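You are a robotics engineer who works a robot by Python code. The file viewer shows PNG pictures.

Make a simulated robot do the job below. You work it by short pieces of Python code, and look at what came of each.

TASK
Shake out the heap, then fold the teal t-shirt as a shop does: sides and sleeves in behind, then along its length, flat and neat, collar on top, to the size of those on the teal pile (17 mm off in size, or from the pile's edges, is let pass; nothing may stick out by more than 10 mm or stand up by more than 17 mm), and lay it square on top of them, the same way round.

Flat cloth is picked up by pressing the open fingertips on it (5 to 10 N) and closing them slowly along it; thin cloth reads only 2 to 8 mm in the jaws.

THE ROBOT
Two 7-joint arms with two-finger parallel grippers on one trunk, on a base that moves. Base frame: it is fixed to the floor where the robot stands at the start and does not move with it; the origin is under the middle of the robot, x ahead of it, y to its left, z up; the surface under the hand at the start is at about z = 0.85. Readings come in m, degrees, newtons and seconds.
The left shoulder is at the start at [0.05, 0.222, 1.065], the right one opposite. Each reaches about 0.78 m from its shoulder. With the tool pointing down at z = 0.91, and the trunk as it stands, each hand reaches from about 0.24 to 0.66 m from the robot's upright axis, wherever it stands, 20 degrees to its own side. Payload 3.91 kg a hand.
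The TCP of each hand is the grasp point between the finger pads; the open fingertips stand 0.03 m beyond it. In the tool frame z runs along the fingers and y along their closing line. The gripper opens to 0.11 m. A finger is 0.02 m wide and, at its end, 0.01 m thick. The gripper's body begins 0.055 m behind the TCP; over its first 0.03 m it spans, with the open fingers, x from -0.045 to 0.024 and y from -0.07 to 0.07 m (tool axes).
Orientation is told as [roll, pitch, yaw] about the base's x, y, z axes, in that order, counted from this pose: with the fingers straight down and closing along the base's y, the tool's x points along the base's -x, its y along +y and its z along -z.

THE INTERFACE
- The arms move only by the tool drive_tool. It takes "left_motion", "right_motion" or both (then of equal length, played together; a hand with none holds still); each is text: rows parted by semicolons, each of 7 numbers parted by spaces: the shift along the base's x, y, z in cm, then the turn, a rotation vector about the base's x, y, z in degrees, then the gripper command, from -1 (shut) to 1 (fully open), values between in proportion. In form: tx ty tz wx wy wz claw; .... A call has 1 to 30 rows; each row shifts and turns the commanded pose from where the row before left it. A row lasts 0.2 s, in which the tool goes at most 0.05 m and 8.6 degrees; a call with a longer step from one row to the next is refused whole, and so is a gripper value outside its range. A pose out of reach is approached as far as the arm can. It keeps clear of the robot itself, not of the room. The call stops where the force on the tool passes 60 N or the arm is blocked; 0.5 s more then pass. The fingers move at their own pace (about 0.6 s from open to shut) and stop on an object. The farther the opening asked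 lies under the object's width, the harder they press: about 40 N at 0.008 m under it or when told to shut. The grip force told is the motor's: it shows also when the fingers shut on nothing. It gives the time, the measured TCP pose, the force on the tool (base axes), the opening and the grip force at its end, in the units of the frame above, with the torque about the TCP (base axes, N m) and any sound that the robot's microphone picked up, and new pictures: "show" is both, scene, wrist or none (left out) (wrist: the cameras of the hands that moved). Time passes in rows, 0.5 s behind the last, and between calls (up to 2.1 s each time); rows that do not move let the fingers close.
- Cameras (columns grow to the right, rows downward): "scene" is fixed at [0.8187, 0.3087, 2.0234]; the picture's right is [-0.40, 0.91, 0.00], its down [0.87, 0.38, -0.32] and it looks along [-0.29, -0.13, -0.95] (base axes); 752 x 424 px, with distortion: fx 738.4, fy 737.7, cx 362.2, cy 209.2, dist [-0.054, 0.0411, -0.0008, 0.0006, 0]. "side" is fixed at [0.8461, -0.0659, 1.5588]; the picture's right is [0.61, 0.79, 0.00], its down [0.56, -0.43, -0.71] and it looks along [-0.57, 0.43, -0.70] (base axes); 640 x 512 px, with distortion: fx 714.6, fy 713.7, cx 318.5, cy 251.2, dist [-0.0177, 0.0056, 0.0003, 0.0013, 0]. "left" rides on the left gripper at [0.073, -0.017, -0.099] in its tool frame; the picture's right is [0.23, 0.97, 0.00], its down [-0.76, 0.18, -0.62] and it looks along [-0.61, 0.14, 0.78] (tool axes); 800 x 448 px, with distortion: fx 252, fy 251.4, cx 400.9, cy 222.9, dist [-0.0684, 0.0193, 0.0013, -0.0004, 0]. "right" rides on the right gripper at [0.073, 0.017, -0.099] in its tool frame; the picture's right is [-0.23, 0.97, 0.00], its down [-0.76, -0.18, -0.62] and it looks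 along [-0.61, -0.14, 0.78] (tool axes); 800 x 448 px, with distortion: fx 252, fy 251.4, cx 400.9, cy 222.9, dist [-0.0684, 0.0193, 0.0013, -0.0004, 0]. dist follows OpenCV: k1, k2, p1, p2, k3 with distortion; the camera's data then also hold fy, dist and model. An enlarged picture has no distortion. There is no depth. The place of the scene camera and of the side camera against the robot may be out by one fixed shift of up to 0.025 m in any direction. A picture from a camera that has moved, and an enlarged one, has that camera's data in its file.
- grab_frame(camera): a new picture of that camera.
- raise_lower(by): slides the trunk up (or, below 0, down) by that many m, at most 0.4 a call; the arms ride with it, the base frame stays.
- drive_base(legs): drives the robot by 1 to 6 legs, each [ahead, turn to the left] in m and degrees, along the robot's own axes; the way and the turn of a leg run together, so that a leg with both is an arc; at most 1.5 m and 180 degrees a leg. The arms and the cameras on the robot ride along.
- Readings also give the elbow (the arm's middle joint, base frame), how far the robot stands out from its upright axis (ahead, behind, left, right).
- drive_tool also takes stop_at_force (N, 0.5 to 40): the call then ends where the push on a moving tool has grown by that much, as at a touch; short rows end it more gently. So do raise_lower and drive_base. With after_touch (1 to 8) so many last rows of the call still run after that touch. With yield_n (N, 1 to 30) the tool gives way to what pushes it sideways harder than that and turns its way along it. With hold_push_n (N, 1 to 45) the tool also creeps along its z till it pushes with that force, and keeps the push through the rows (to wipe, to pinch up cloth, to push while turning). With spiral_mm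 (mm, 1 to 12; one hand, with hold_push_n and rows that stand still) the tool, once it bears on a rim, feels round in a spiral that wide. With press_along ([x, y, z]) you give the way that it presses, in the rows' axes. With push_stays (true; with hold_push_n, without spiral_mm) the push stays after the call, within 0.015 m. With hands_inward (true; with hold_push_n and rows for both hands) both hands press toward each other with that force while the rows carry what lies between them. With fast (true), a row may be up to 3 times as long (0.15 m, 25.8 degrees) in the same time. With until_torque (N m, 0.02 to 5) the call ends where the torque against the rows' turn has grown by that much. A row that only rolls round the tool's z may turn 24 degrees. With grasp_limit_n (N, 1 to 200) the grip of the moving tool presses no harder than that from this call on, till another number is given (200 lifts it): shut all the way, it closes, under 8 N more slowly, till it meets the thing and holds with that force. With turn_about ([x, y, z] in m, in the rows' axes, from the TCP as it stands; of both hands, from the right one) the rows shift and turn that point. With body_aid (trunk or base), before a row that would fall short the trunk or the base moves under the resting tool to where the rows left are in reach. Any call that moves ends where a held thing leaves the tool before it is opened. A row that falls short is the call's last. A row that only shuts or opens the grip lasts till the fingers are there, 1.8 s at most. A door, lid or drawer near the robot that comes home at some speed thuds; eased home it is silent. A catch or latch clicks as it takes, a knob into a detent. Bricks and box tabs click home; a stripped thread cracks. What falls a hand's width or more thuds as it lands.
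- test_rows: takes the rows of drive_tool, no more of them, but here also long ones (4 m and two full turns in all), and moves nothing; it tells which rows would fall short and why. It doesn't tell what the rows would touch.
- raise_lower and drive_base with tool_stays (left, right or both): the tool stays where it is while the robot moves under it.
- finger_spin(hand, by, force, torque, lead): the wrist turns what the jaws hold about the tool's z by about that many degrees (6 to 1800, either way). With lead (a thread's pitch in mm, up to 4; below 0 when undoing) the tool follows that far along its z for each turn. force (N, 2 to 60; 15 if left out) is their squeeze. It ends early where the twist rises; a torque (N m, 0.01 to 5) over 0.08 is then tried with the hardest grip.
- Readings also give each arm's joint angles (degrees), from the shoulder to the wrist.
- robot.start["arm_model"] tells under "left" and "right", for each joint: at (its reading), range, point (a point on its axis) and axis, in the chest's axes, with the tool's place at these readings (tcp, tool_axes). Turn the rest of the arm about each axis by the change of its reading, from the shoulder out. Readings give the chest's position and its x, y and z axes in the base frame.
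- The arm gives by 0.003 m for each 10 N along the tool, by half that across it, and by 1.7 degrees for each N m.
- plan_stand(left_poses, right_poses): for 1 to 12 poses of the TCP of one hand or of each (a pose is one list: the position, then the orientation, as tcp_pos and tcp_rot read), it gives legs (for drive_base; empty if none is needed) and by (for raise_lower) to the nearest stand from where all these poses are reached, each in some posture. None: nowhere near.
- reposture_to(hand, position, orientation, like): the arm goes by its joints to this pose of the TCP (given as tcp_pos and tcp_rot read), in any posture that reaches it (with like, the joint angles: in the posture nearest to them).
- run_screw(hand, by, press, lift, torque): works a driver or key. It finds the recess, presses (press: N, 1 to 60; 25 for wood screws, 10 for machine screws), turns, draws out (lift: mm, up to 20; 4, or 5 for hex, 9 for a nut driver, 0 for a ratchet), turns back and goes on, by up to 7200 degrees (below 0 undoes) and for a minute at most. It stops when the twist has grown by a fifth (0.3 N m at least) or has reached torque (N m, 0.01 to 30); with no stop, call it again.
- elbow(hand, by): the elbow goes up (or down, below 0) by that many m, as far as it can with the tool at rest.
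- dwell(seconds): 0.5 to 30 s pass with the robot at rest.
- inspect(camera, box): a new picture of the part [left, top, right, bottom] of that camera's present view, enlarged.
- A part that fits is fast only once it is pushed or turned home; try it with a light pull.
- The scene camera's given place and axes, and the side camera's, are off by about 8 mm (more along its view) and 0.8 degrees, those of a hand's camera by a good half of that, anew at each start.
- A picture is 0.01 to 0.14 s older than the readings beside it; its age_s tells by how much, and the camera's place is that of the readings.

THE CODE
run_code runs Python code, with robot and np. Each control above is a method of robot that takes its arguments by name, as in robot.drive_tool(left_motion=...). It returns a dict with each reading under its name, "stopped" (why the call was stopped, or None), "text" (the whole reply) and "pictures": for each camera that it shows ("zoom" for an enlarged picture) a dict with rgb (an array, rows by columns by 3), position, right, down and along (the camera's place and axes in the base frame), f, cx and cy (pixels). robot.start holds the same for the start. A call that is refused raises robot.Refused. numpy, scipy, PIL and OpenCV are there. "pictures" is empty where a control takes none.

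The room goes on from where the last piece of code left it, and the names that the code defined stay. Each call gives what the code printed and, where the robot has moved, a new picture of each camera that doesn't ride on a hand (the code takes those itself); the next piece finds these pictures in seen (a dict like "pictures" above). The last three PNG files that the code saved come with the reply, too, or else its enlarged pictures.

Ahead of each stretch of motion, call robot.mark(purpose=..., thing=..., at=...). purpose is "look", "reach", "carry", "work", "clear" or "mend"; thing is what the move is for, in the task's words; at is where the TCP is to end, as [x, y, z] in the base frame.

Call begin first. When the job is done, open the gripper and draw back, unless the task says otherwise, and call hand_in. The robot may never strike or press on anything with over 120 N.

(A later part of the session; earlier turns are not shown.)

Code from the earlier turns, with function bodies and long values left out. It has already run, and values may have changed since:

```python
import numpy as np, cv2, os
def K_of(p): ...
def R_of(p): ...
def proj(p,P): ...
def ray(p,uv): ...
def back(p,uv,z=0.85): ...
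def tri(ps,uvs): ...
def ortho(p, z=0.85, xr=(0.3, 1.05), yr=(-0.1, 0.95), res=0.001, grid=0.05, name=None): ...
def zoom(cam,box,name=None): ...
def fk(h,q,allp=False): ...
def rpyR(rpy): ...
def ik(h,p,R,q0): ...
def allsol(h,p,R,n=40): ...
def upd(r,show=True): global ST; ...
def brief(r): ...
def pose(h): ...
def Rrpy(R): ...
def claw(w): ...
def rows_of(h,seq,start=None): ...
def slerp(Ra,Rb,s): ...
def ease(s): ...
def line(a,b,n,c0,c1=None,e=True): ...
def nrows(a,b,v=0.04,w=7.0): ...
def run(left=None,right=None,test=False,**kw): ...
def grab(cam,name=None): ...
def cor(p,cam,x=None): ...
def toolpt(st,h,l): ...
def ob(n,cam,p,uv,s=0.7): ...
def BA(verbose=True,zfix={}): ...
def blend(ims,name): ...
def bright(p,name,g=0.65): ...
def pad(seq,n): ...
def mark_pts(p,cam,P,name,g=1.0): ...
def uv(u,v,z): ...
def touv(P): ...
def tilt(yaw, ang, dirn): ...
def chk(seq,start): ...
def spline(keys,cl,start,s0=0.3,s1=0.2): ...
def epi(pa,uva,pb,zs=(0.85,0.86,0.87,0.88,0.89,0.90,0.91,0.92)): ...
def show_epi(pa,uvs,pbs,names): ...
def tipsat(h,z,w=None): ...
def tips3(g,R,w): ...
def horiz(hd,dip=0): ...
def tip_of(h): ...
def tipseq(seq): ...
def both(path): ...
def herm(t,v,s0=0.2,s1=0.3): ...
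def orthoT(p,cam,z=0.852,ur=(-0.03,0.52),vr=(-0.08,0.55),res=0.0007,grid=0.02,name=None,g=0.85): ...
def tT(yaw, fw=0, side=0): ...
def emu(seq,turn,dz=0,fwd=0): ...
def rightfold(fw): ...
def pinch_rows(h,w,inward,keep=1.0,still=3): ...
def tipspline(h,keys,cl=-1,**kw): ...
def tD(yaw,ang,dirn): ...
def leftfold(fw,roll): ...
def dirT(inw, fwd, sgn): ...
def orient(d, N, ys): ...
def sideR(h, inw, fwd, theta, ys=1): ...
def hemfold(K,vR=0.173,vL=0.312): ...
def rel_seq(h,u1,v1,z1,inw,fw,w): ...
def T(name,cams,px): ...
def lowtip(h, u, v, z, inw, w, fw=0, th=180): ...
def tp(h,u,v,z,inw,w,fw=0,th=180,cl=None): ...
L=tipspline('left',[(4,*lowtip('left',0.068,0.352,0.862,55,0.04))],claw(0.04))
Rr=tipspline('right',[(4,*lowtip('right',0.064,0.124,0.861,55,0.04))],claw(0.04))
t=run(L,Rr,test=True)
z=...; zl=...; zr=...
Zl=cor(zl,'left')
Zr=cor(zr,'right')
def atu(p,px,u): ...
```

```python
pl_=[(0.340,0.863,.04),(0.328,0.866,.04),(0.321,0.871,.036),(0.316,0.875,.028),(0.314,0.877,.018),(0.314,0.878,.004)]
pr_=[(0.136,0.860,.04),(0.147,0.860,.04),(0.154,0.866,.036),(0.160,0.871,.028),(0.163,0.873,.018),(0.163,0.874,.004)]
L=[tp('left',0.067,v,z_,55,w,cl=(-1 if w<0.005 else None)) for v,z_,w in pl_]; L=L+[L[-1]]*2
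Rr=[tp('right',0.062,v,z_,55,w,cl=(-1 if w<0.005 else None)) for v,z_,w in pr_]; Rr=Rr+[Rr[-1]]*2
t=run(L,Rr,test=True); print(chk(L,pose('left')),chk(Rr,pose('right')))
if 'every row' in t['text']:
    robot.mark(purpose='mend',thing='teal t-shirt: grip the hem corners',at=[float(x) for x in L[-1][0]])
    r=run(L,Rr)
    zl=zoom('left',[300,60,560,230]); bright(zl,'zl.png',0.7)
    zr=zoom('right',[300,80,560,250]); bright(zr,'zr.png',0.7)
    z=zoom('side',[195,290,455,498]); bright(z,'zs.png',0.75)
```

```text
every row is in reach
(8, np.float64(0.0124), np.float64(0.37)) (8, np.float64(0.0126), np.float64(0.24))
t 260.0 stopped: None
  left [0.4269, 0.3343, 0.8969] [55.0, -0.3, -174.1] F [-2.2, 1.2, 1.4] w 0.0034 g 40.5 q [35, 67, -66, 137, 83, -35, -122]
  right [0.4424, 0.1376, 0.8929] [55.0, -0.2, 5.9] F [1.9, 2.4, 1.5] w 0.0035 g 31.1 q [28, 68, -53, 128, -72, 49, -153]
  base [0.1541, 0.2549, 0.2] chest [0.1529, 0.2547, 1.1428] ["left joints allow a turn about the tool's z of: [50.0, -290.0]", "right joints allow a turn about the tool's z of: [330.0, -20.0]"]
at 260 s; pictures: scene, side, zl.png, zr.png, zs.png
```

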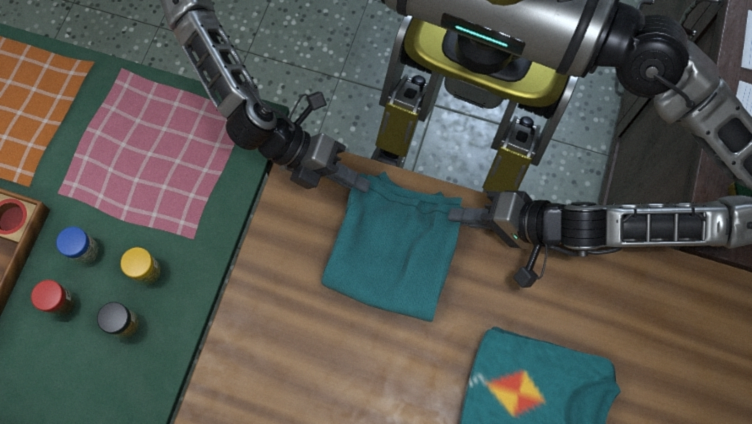

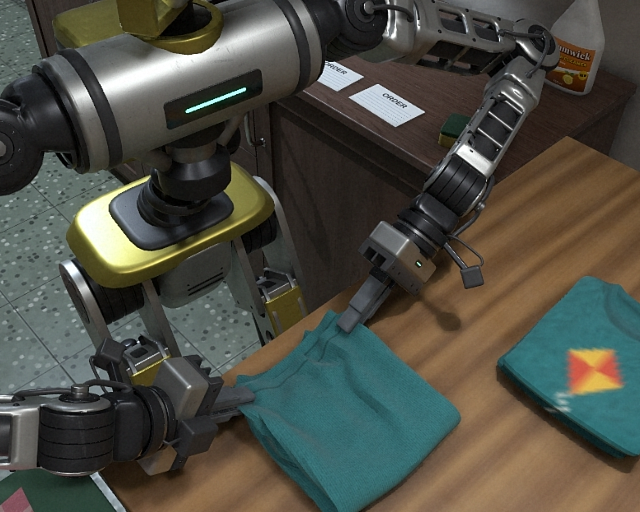

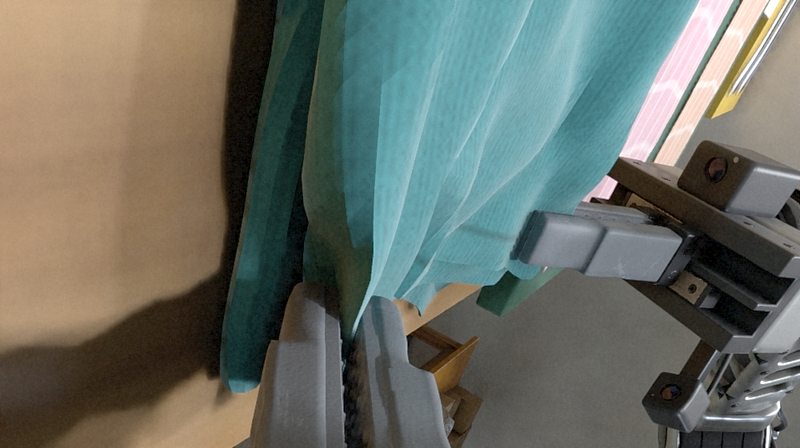

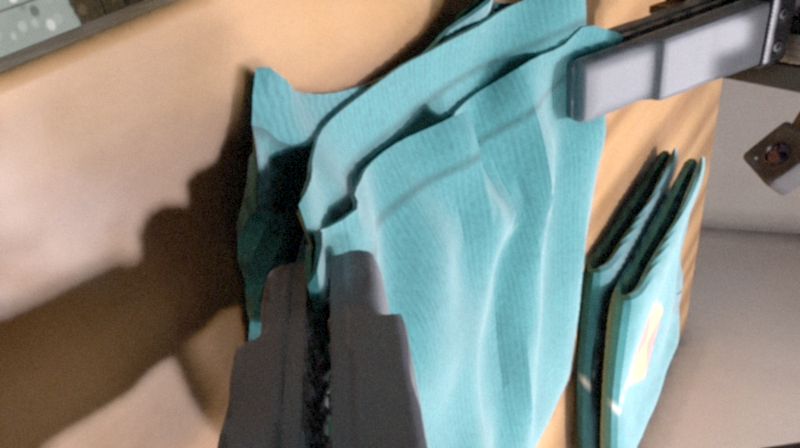

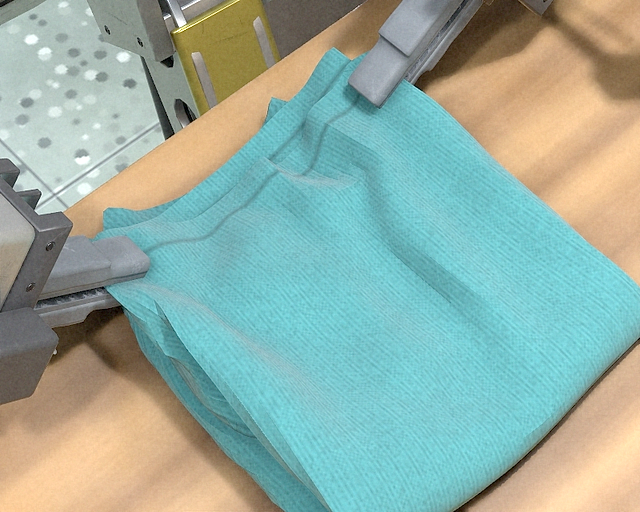

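```python
vL,vR=touv(tip_of('left'))[1],touv(tip_of('right'))[1]; print(touv(tip_of('left')),touv(tip_of('right')))
def unf(h,keys):
    v=vL if h=='left' else vR; du=0.002 if h=='left' else -0.002
    return [(n,uv(u+du,v,zz),sideR(h,inw,fw,th)) for n,u,zz,inw,fw,th in keys]
K1=[(2,0.070,0.905,55,0,168),(5,0.100,0.962,53,0,146)]
K2=[(4,0.160,1.005,50,0,118),(8,0.240,1.020,48,0,90),(12,0.325,0.998,45,0,60),(16,0.390,0.942,42,0,30),(20,0.422,0.872,38,0,3)]
L=tipspline('left',unf('left',K1),-1); Rr=tipspline('right',unf('right',K1),-1)
Lall=tipspline('left',unf('left',K1+[(n+5,*r_) for n,*r_ in K2]),-1); Rall=tipspline('right',unf('right',K1+[(n+5,*r_) for n,*r_ in K2]),-1)
t=run(Lall,Rall,test=True); print(chk(Lall,pose('left')),chk(Rall,pose('right')))
if 'every row' in t['text']:
    robot.mark(purpose='mend',thing='teal t-shirt: open the length fold to narrow the hem',at=[float(x) for x in Lall[-1][0]])
    r=run(Lall[:6],Rall[:6])
    pl=grab('left'); pr=grab('right'); bright(pl,'l.png',0.7); bright(pr,'r.png',0.7)
    zc=zoom('scene',[300,150,500,330]); bright(zc,'zc.png',0.7)
```

```text
[0.066 0.313 0.88 ] [0.061 0.165 0.876]
right hand would fall short: row 23, 24, 25 (row 23: the arm is stretched; short by 0.023 m and 6.0 degrees; no clear posture reaches the last pose from here; it does with the base 0.1 m ahead and 0.0 to the left; it does with the tool turned by [4.0, -23.0, -18.0] degrees about the base axes; with body_aid the robot looks for a place from which the rows are in reach)
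(25, np.float64(0.0239), np.float64(7.54)) (25, np.float64(0.0238), np.float64(7.54))
at 260 s; pictures: scene, side
```

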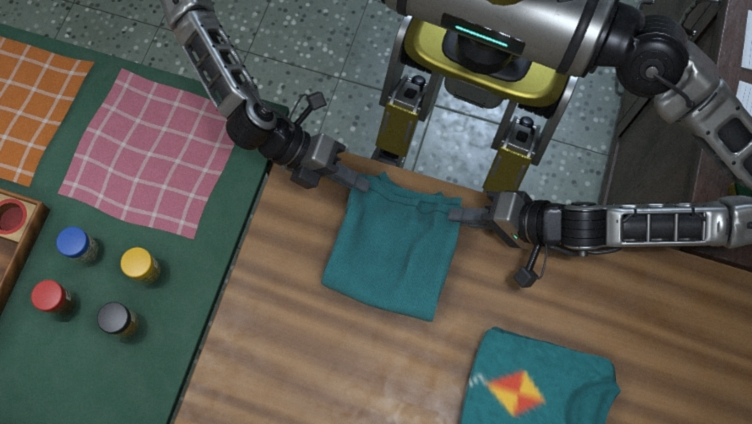

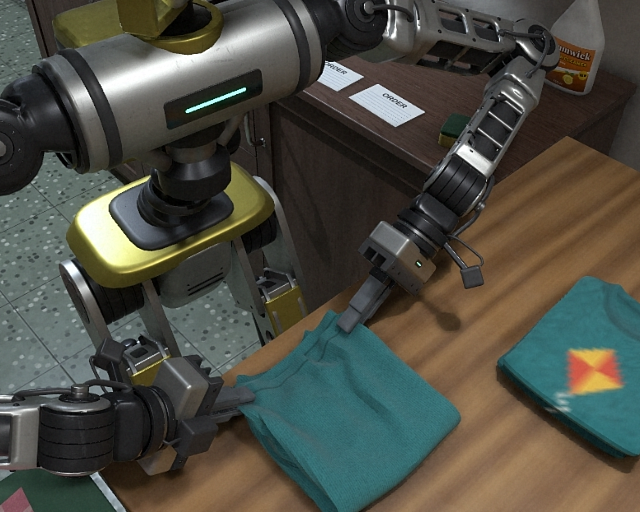

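```python
for fwe in (12,18,24):
    K2=[(4,0.160,1.005,50,0,118),(8,0.240,1.020,47,0.2*fwe,90),(12,0.325,0.998,42,0.5*fwe,60),(16,0.390,0.942,36,0.8*fwe,30),(20,0.422,0.870,30,fwe,3)]
    Lall=tipspline('left',unf('left',K1+[(n+5,*r_) for n,*r_ in K2]),-1); Rall=tipspline('right',unf('right',K1+[(n+5,*r_) for n,*r_ in K2]),-1)
    t=run(Lall,Rall,test=True); print(fwe,chk(Lall,pose('left')),chk(Rall,pose('right')))
    if 'every row' in t['text']: break
```

```text
every row is in reach
12 (25, np.float64(0.0242), np.float64(7.56)) (25, np.float64(0.0242), np.float64(7.56))
at 260 s; pictures: scene, side
```

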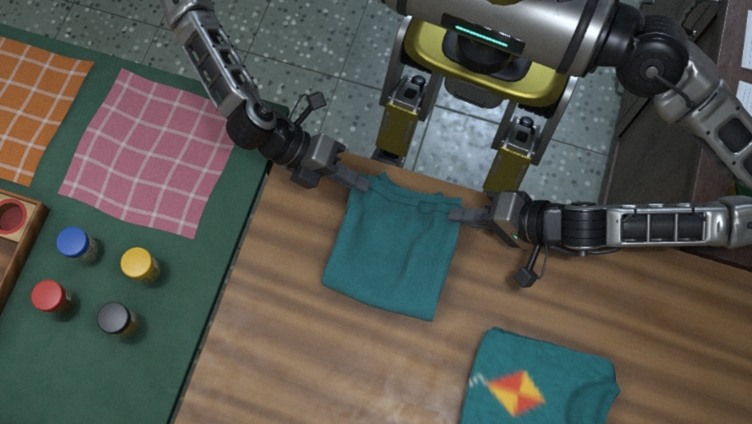

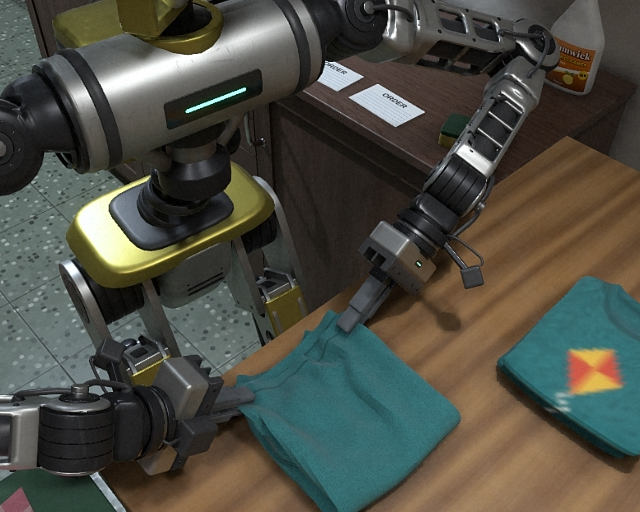

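```python
fwe=16
K2=[(4,0.160,1.005,50,0,118),(8,0.240,1.020,47,0.2*fwe,90),(12,0.325,0.998,42,0.5*fwe,60),(16,0.390,0.942,36,0.8*fwe,30),(20,0.422,0.870,30,fwe,3)]
Lall=tipspline('left',unf('left',K1+[(n+5,*r_) for n,*r_ in K2]),-1); Rall=tipspline('right',unf('right',K1+[(n+5,*r_) for n,*r_ in K2]),-1)
t=run(Lall,Rall,test=True)
if 'every row' in t['text']:
    robot.mark(purpose='mend',thing='teal t-shirt: open the length fold to narrow the hem',at=[float(x) for x in Lall[-1][0]])
    r=run(Lall[:7],Rall[:7])
    pl=grab('left'); pr=grab('right'); bright(pl,'l.png',0.7); bright(pr,'r.png',0.7)
    zc=zoom('scene',[300,150,500,330]); bright(zc,'zc.png',0.7)
```

```text
every row is in reach
t 262.0 stopped: None
  left [0.4896, 0.34, 1.0064] [40.3, -35.3, -139.0] F [-1.8, 1.1, 1.5] w 0.0034 g 39.7 q [54, 62, -54, 133, 98, -55, -65]
  right [0.5058, 0.1452, 1.0066] [40.3, 35.4, -28.6] F [0.3, 0.9, 0.7] w 0.0035 g 30.9 q [53, 61, -50, 122, -67, 66, -87]
  base [0.1541, 0.2549, 0.2] chest [0.1527, 0.2547, 1.1428] ["left joints allow a turn about the tool's z of: [100.0, -240.0]", "right joints allow a turn about the tool's z of: [270.0, -90.0]"]
at 262 s; pictures: scene, side, l.png, r.png, zc.png
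```

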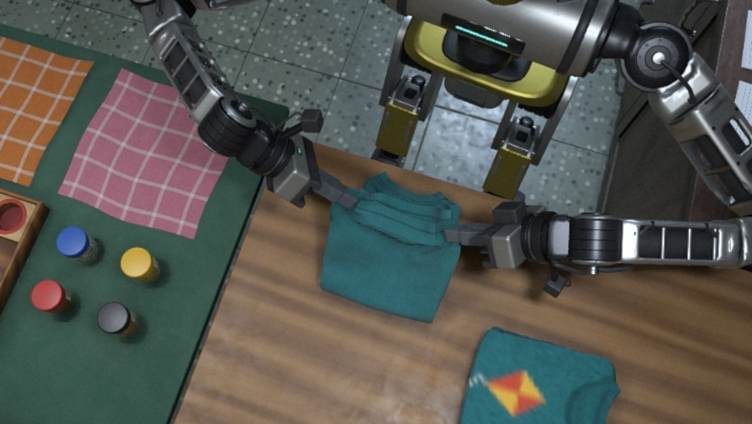

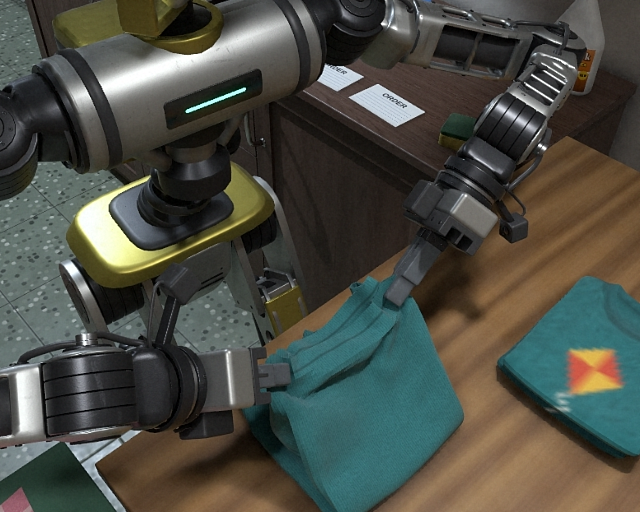

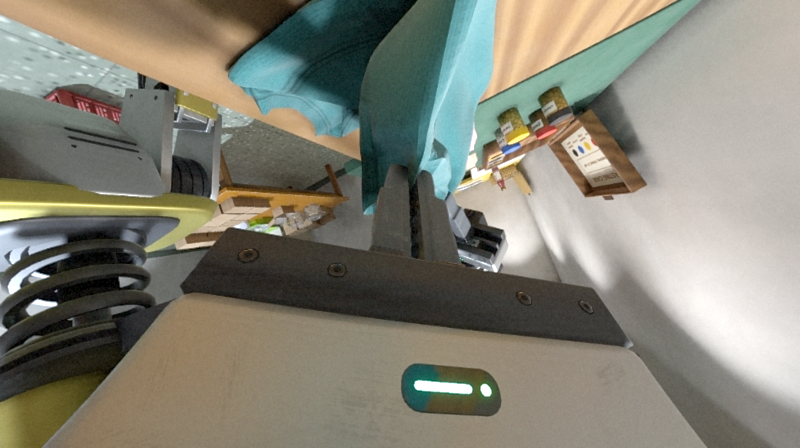

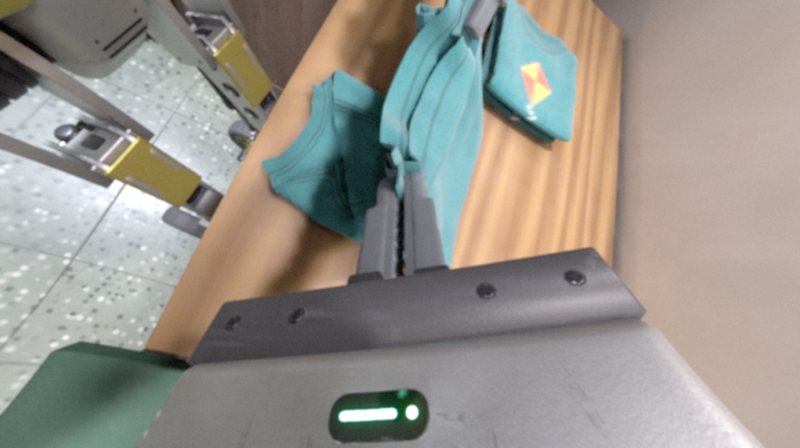

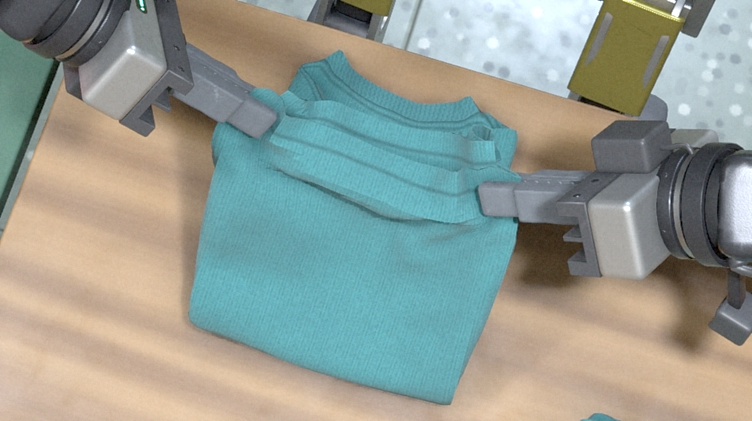

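```python
t=run(Lall[7:],Rall[7:],test=True); print(chk(Lall[7:],pose('left')),chk(Rall[7:],pose('right')))
if 'every row' in t['text']:
    r=run(Lall[7:],Rall[7:])
    for h in ['left','right']: print(h,touv(tip_of(h)))
    ps=grab('scene'); pl=grab('left'); pr=grab('right'); bright(pl,'l.png',0.7); bright(pr,'r.png',0.7)
    o=orthoT(ps,'scene',z=0.86,ur=(-0.02,0.48),vr=(0.05,0.43),res=0.0007,name='o_scene.png',g=0.7)
```

```text
every row is in reach
(18, np.float64(0.0242), np.float64(7.57)) (18, np.float64(0.0242), np.float64(7.57))
t 266.3 stopped: None
  left [0.775, 0.3605, 0.8948] [-30.3, -15.4, 11.7] F [-0.9, 1.0, -0.1] w 0.0032 g 39.7 q [71, 26, -72, 63, 84, -59, 38]
  right [0.7899, 0.1841, 0.8945] [-30.3, 15.6, -179.8] F [-0.4, 0.0, 1.2] w 0.0035 g 30.5 q [74, 17, -75, 48, -86, 61, 18]
  base [0.1541, 0.2549, 0.2] chest [0.1528, 0.2545, 1.1425] ["left joints allow a turn about the tool's z of: [210.0, -130.0]", "right joints allow a turn about the tool's z of: [150.0, -190.0]"]
left [0.424 0.312 0.87 ]
right [0.42  0.164 0.87 ]
at 267 s; pictures: scene, side, l.png, r.png, o_scene.png
```

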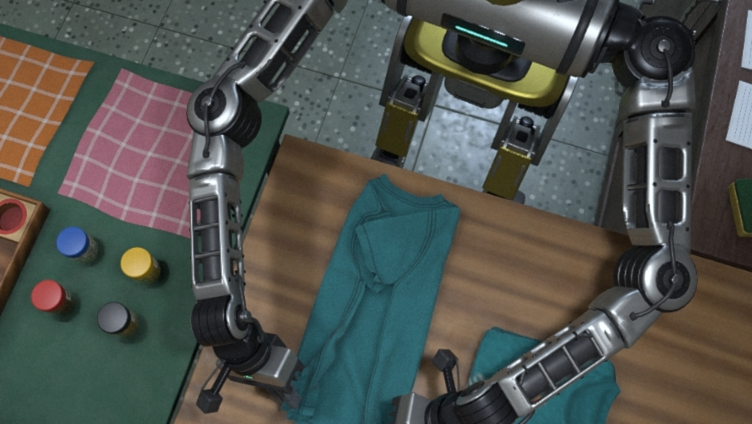

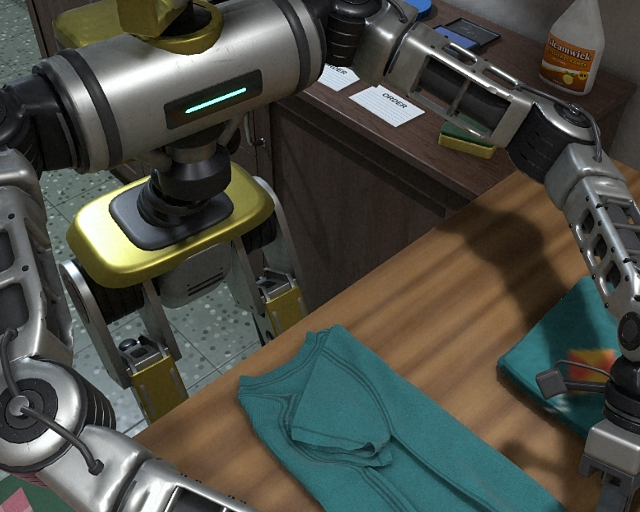

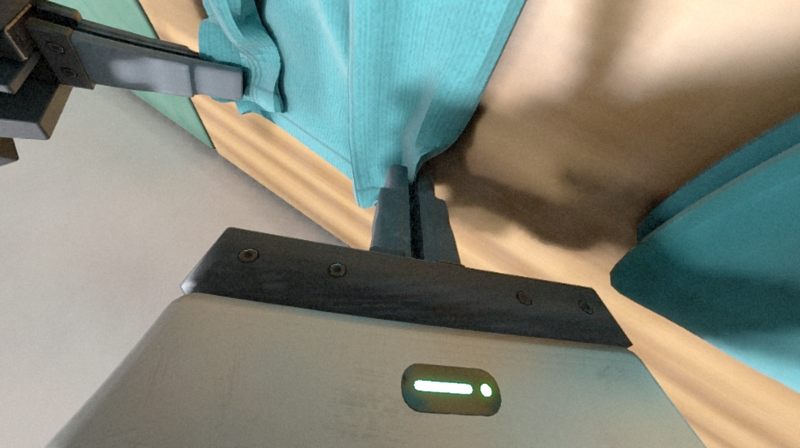

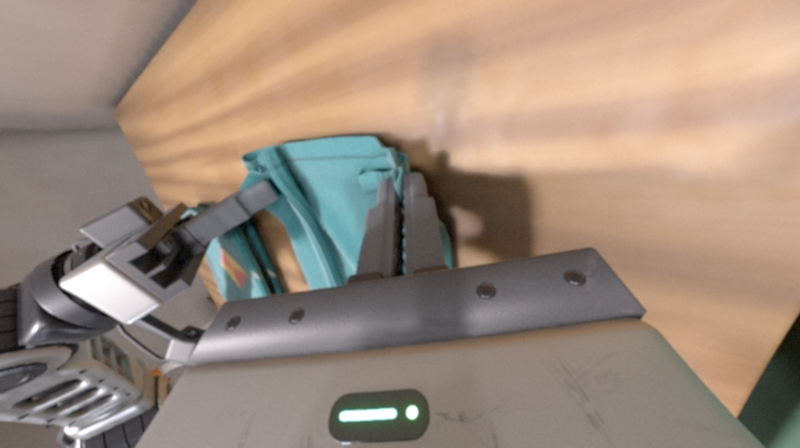

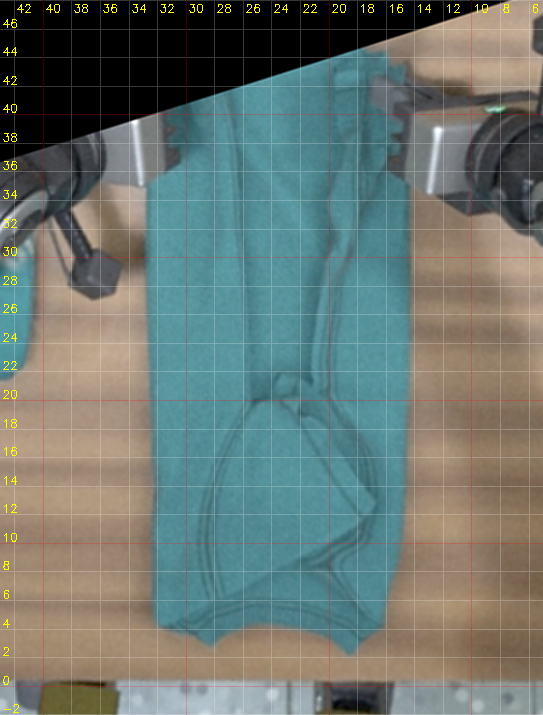

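```python
zl=zoom('left',[170,0,540,220]); bright(zl,'zl.png',0.75)
zr=zoom('right',[200,110,480,300]); bright(zr,'zr.png',0.75)
zc=zoom('scene',[260,250,450,424]); bright(zc,'zc.png',0.65)
```

```text
at 267 s; pictures: zl.png, zr.png, zc.png
```

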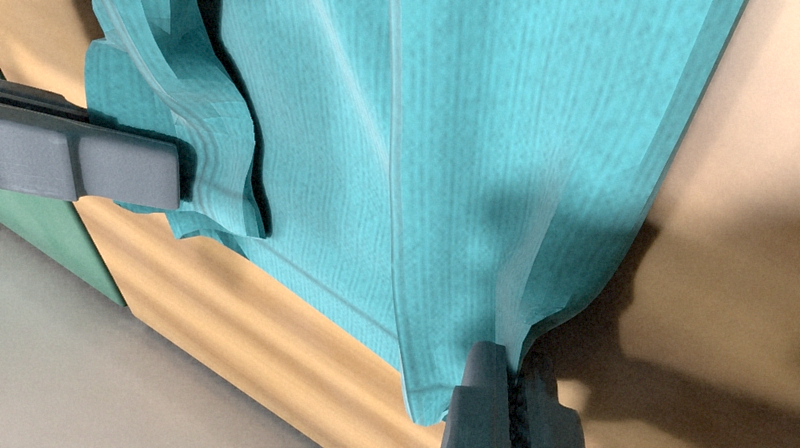

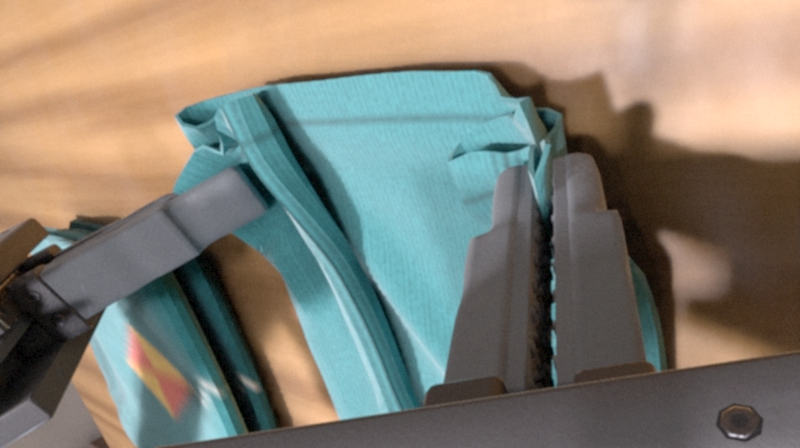

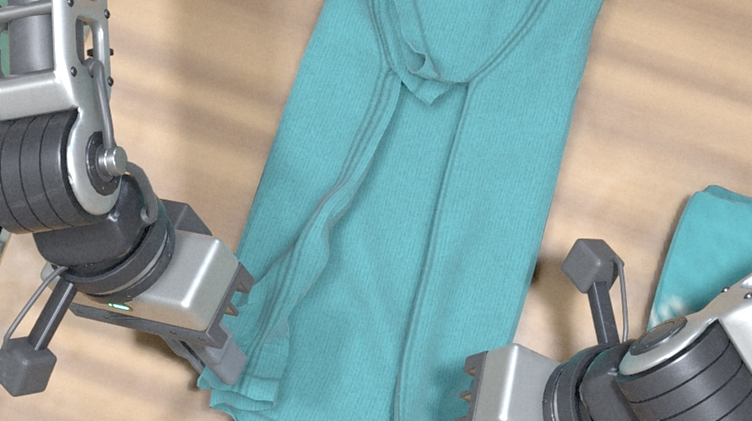

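```python
sL=lambda inw,fw=16,th=0: sideR('left',inw,fw,th)
L=tipspline('left',[(2,uv(0.423,0.303,0.890),sL(38)),(5,uv(0.419,0.268,0.897),sL(42)),(7,uv(0.416,0.250,0.884),sL(38)),(9,uv(0.417,0.257,0.869),sL(30))],-1)
t=run(L,None,test=True); print(chk(L,pose('left')))
if 'every row' in t['text']:
    robot.mark(purpose='mend',thing='teal t-shirt: draw the left flap further in at the hem',at=[float(x) for x in L[-1][0]])
    r=run(L,None)
    zl=zoom('left',[200,0,570,220]); bright(zl,'zl.png',0.75)
    zr=zoom('right',[200,110,480,300]); bright(zr,'zr.png',0.75)
    ps=grab('scene'); o=orthoT(ps,'scene',z=0.86,ur=(0.1,0.48),vr=(0.08,0.40),res=0.0006,name='o_scene.png',g=0.7)
```

```text
every row is in reach
(9, np.float64(0.0131), np.float64(4.63))
t 269.3 stopped: None
  left [0.774, 0.3047, 0.8939] [-31.2, -14.1, 13.9] F [-0.7, 1.6, 1.6] w 0.0032 g 40.2 q [71, 19, -73, 60, 80, -58, 46]
  right [0.7896, 0.1841, 0.8949] [-30.3, 15.7, -179.6] F [-0.8, 0.0, 2.0] w 0.0035 g 30.6 q [74, 17, -75, 48, -86, 61, 18]
  base [0.1541, 0.2549, 0.2] chest [0.1527, 0.2548, 1.1425] ["left joints allow a turn about the tool's z of: [210.0, -130.0]"]
at 269 s; pictures: scene, side, zl.png, zr.png, o_scene.png
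```

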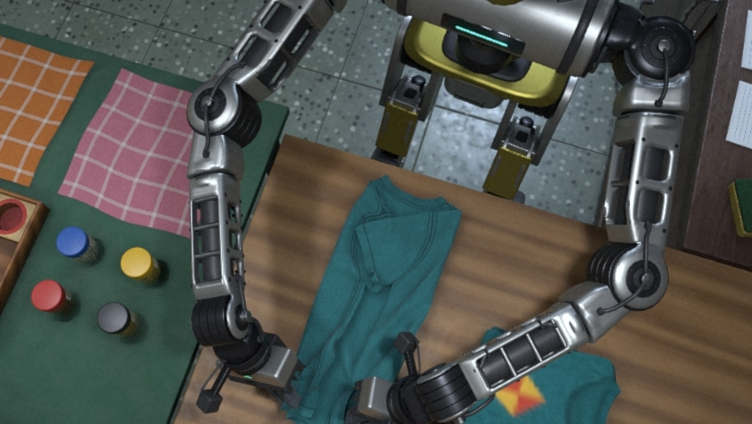

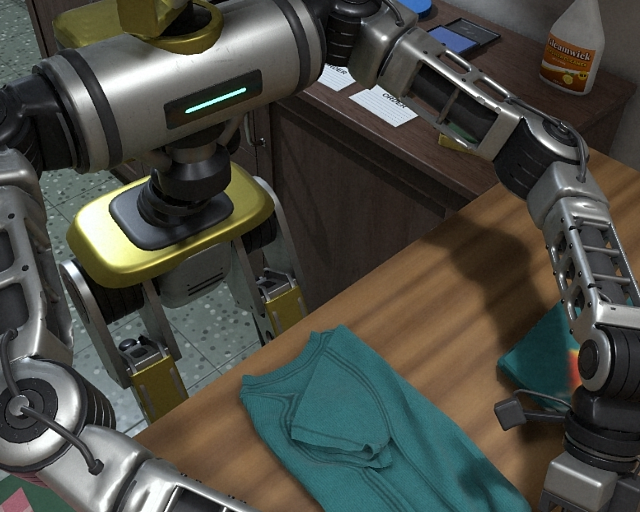

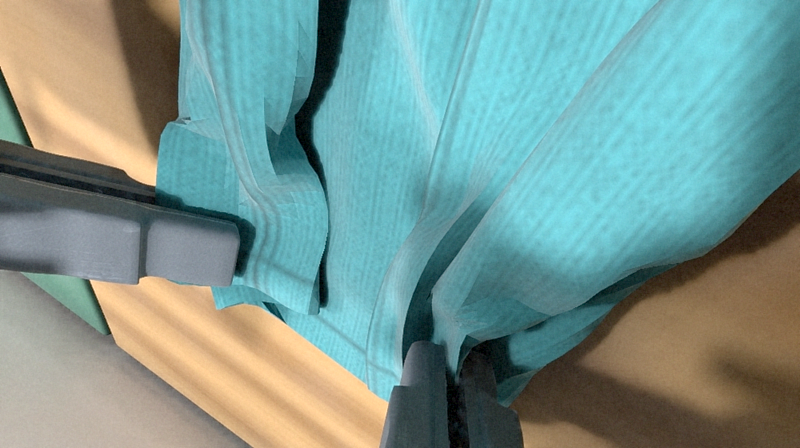

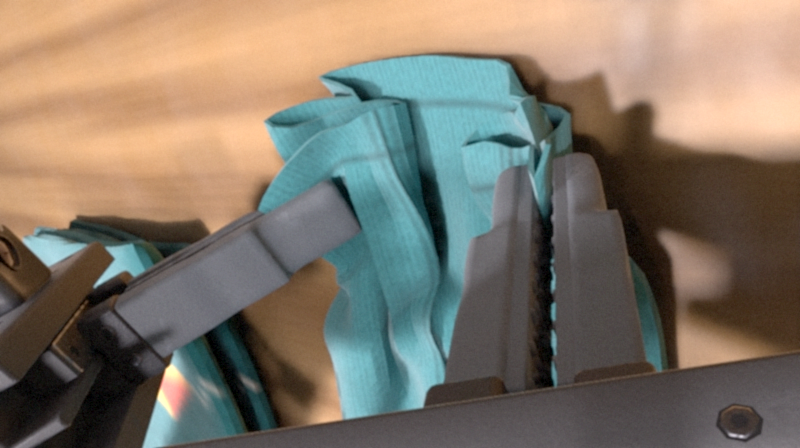

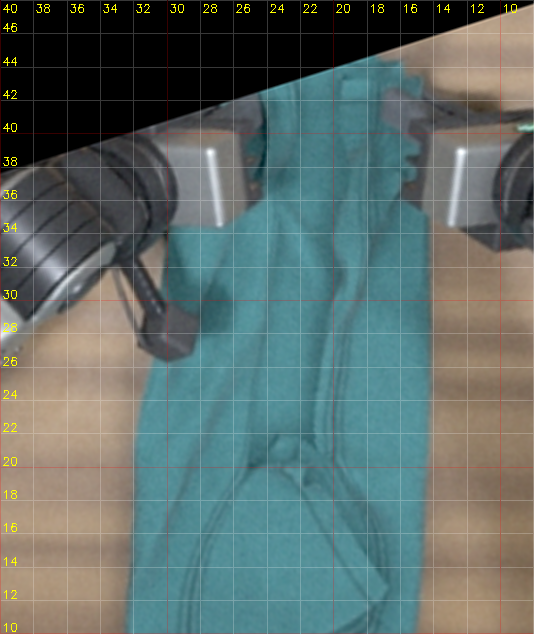

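```python
p,R=pose('left'); t0=tip_of('left'); d=R[:,2]
L=[(p,R,claw(0.015))]+tipspline('left',[(3,t0-d*0.030+np.array([0,0,0.004]),R),(6,uv(0.415,0.315,0.925),sL(28,16,0))],([0,3,6],[claw(0.015),claw(0.016),claw(0.03)]))
t=run(L,None,test=True); print(chk(L,pose('left')))
if 'every row' in t['text']:
    robot.mark(purpose='clear',thing='teal t-shirt: left flap',at=[float(x) for x in L[-1][0]])
    r=run(L,None)
    pl=grab('left'); bright(pl,'l.png',0.75)
    zr=zoom('right',[200,110,480,300]); bright(zr,'zr.png',0.75)
    o=orthoT(pl,'left',z=0.858,ur=(0.28,0.50),vr=(0.10,0.38),res=0.0004,name='o_l.png',g=0.8)
```

```text
every row is in reach
(7, np.float64(0.0216), np.float64(0.74))
t 275.9 stopped: None
  left [0.7659, 0.3615, 0.9505] [-29.1, -14.0, 13.7] F [-1.2, 0.4, -0.1] w 0.0295 g 0.0 q [76, 28, -72, 69, 83, -66, 46]
  right [0.7897, 0.1841, 0.8947] [-30.3, 15.7, -179.6] F [0.1, 0.2, 1.5] w 0.0035 g 30.8 q [74, 17, -75, 48, -86, 61, 18]
  base [0.1541, 0.2549, 0.2] chest [0.1528, 0.2548, 1.1426] ["left joints allow a turn about the tool's z of: [210.0, -130.0]"]
at 276 s; pictures: scene, side, l.png, zr.png, o_l.png
```

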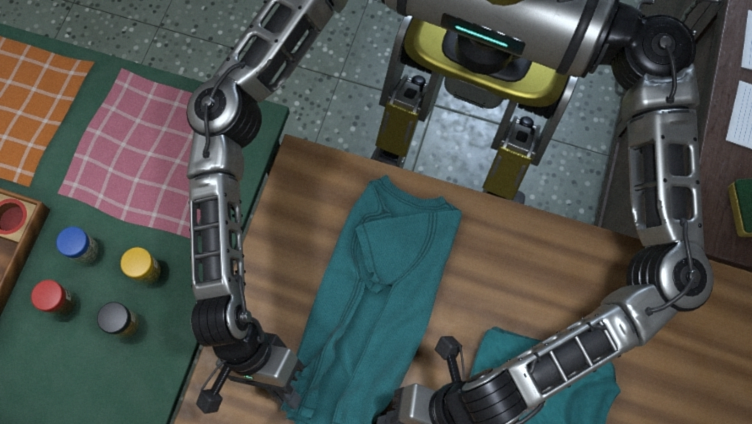

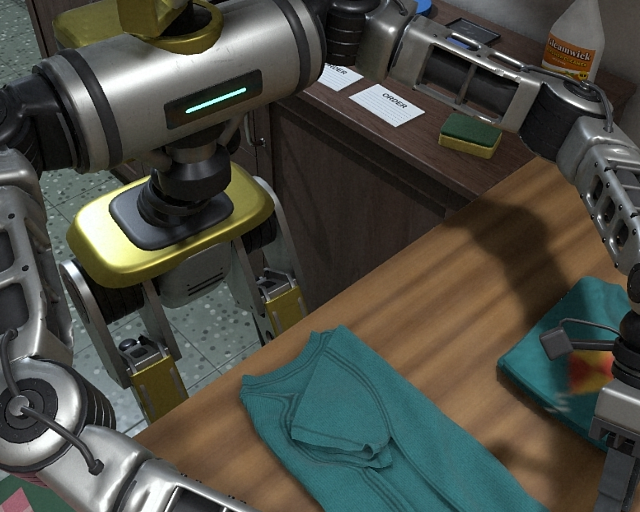

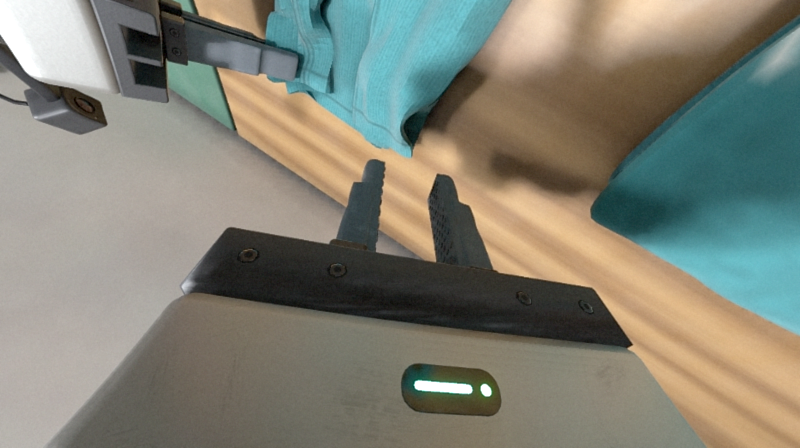

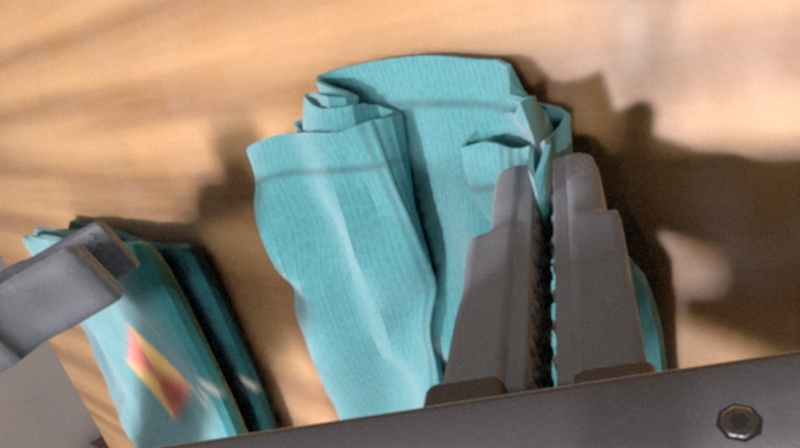

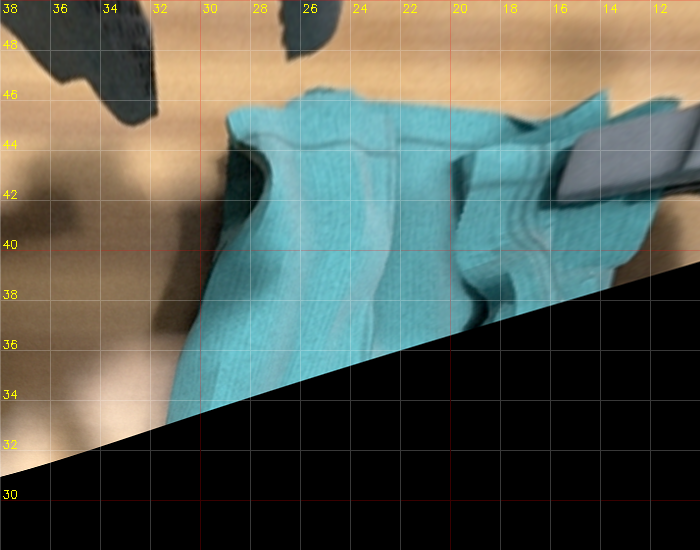

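```python
zl=zoom('left',[250,0,530,170]); bright(zl,'zl.png',0.75)
Zl=cor(zl,'left'); Zr=cor(zr,'right')
zc=zoom('scene',[260,250,450,424]); bright(zc,'zc.png',0.65)
ps=grab('scene'); o=orthoT(ps,'scene',z=0.86,ur=(-0.02,0.48),vr=(0.05,0.43),res=0.0007,name='o_scene.png',g=0.7)
```

```text
at 276 s; pictures: zl.png, zc.png, o_scene.png
```

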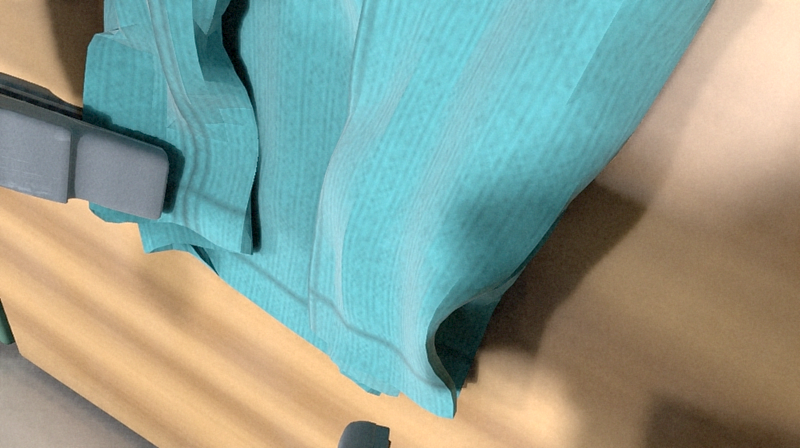

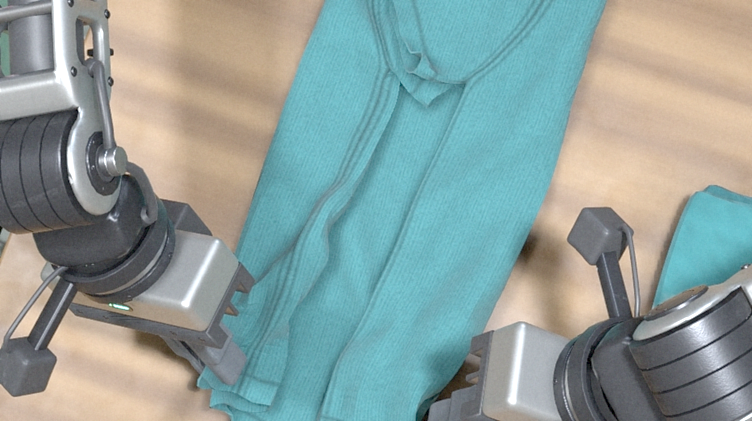

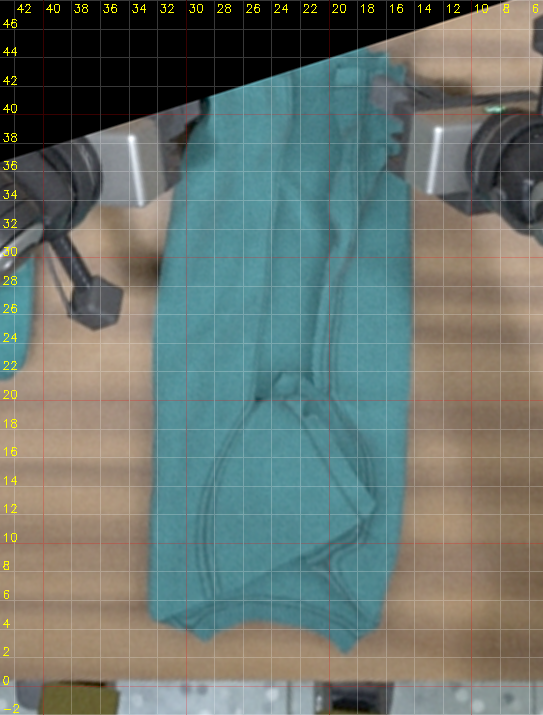

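```python
T('L top corner',[Zl,Zr],[(455,415),(248,150)])
T('R flap corner',[Zl,Zr],[(252,252),(463,145)])
T('L seam end',[Zl,Zr],[(312,342),(405,108)])
T('R back corner',[Zl,Zr],[(145,252),(520,97)])
T('R front corner',[Zl,Zr],[(92,210),(568,115)])
for nm,px in [('back main L',(320,78)),('2nd',(305,97)),('3rd',(297,125)),('hem mid',(430,55)),('hem R',(510,62))]:
    for zz in (0.853,0.865): print(nm,zz,touv(back(Zr,px,zz)))
```

```text
L top corner [0.438 0.296 0.876] [0. 0.]
R flap corner [0.433 0.2   0.863] [0. 0.]
L seam end [0.449 0.227 0.862] [0.005 0.005]
R back corner [0.446 0.164 0.879] [0. 0.]
R front corner [0.44  0.147 0.884] [0.003 0.003]
back main L 0.853 [[0.459 0.272 0.853]]
back main L 0.865 [[0.458 0.255 0.865]]
2nd 0.853 [[0.453 0.285 0.853]]
2nd 0.865 [[0.453 0.267 0.865]]
3rd 0.853 [[0.443 0.296 0.853]]
3rd 0.865 [[0.444 0.277 0.865]]
hem mid 0.853 [[0.459 0.215 0.853]]
hem mid 0.865 [[0.459 0.203 0.865]]
hem R 0.853 [[0.453 0.184 0.853]]
hem R 0.865 [[0.454 0.175 0.865]]
at 276 s; pictures: none, as the robot has not moved
```

```python
sR=lambda inw,fw=16,th=0: sideR('right',inw,fw,th)
Rr=tipspline('right',[(2,uv(0.421,0.170,0.885),sR(34)),(4,uv(0.421,0.192,0.888),sR(34)),(6,uv(0.420,0.205,0.878),sR(30)),(8,uv(0.420,0.201,0.869),sR(27))],-1)
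t=run(None,Rr,test=True); print(chk(Rr,pose('right')))
if 'every row' in t['text']:
    robot.mark(purpose='mend',thing='teal t-shirt: draw the right flap further in at the hem',at=[float(x) for x in Rr[-1][0]])
    r=run(None,Rr)
    zl=zoom('left',[250,0,530,170]); bright(zl,'zl.png',0.75)
    zr=zoom('right',[230,110,510,300]); bright(zr,'zr.png',0.75)
    ps=grab('scene'); o=orthoT(ps,'scene',z=0.86,ur=(0.1,0.48),vr=(0.08,0.40),res=0.0006,name='o_scene.png',g=0.7)
```

```text
every row is in reach
(8, np.float64(0.0119), np.float64(2.86))
t 277.9 stopped: None
  left [0.7659, 0.3613, 0.9502] [-29.0, -13.9, 13.8] F [-1.7, 0.2, 0.1] w 0.0295 g 0.0 q [76, 28, -72, 69, 83, -66, 46]
  right [0.7861, 0.222, 0.8945] [-28.0, 13.9, 178.7] F [1.4, 0.3, 3.5] w 0.0035 g 30.3 q [76, 12, -78, 46, -89, 61, 26]
  base [0.1541, 0.2549, 0.2] chest [0.1528, 0.2547, 1.1426] ["right joints allow a turn about the tool's z of: [140.0, -190.0]"]
at 278 s; pictures: scene, side, zl.png, zr.png, o_scene.png
```

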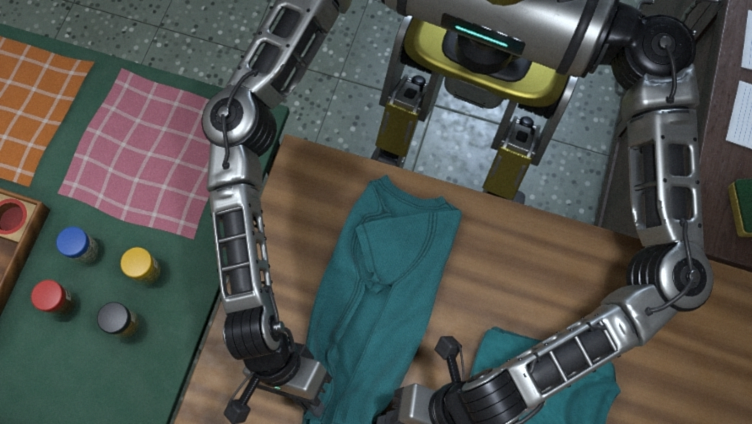

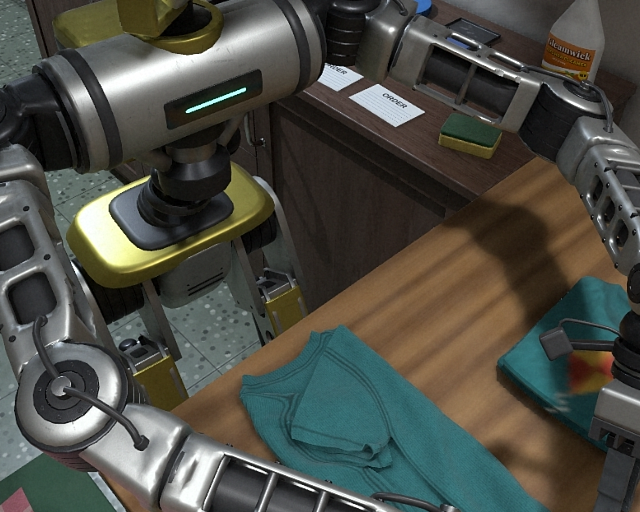

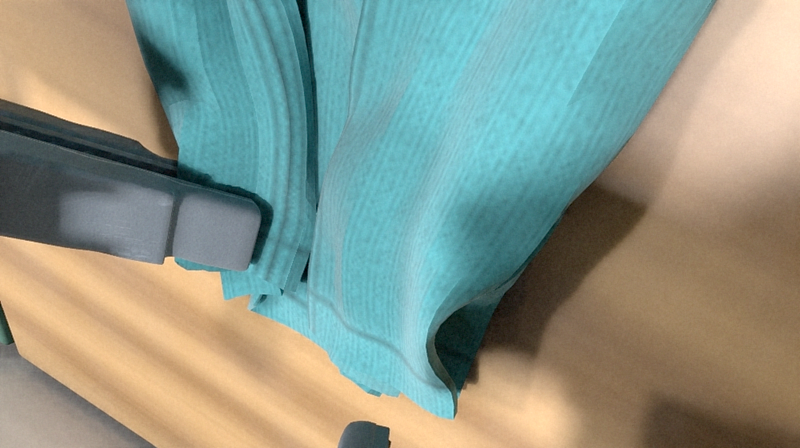

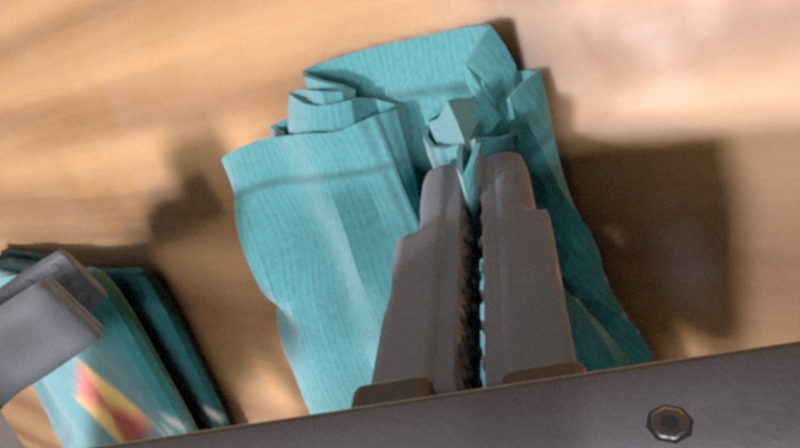

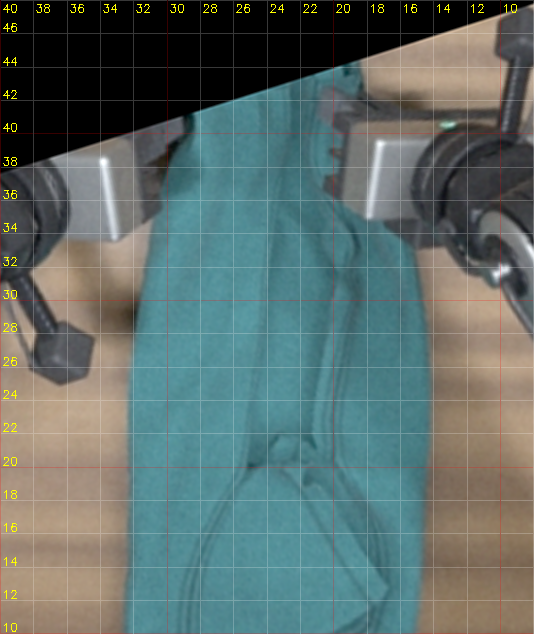

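```python
p,R=pose('right'); t0=tip_of('right'); d=R[:,2]
Rr=[(p,R,claw(0.015))]+tipspline('right',[(2,t0+uv(0,-0.018,0.006)-uv(0,0,0),sR(32)),(4,t0+uv(0,-0.040,0.022)-uv(0,0,0),sR(32)),(6,uv(0.412,0.148,0.920),sR(28,16,0))],([0,3,6],[claw(0.015),claw(0.018),claw(0.03)]))
t=run(None,Rr,test=True); print(chk(Rr,pose('right')))
if 'every row' in t['text']:
    robot.mark(purpose='clear',thing='teal t-shirt: right flap',at=[float(x) for x in Rr[-1][0]])
    r=run(None,Rr)
    zl=zoom('left',[250,0,530,170]); bright(zl,'zl.png',0.75)
    zr=zoom('right',[200,90,480,280]); bright(zr,'zr.png',0.75)
    ps=grab('scene'); o=orthoT(ps,'scene',z=0.86,ur=(0.1,0.48),vr=(0.08,0.40),res=0.0006,name='o_scene.png',g=0.7)
```

```text
every row is in reach
(7, np.float64(0.019), np.float64(2.45))
t 284.6 stopped: None
  left [0.7659, 0.3613, 0.9501] [-29.0, -13.9, 13.8] F [-2.4, 0.3, -0.6] w 0.0295 g 0.1 q [76, 28, -72, 69, 83, -66, 46]
  right [0.7832, 0.1671, 0.9452] [-28.9, 13.9, 177.8] F [2.0, 0.7, 0.7] w 0.0295 g 0.1 q [80, 22, -75, 55, -86, 67, 27]
  base [0.1541, 0.2549, 0.2] chest [0.1528, 0.2546, 1.1426] ["right joints allow a turn about the tool's z of: [140.0, -190.0]"]
at 285 s; pictures: scene, side, zl.png, zr.png, o_scene.png
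```

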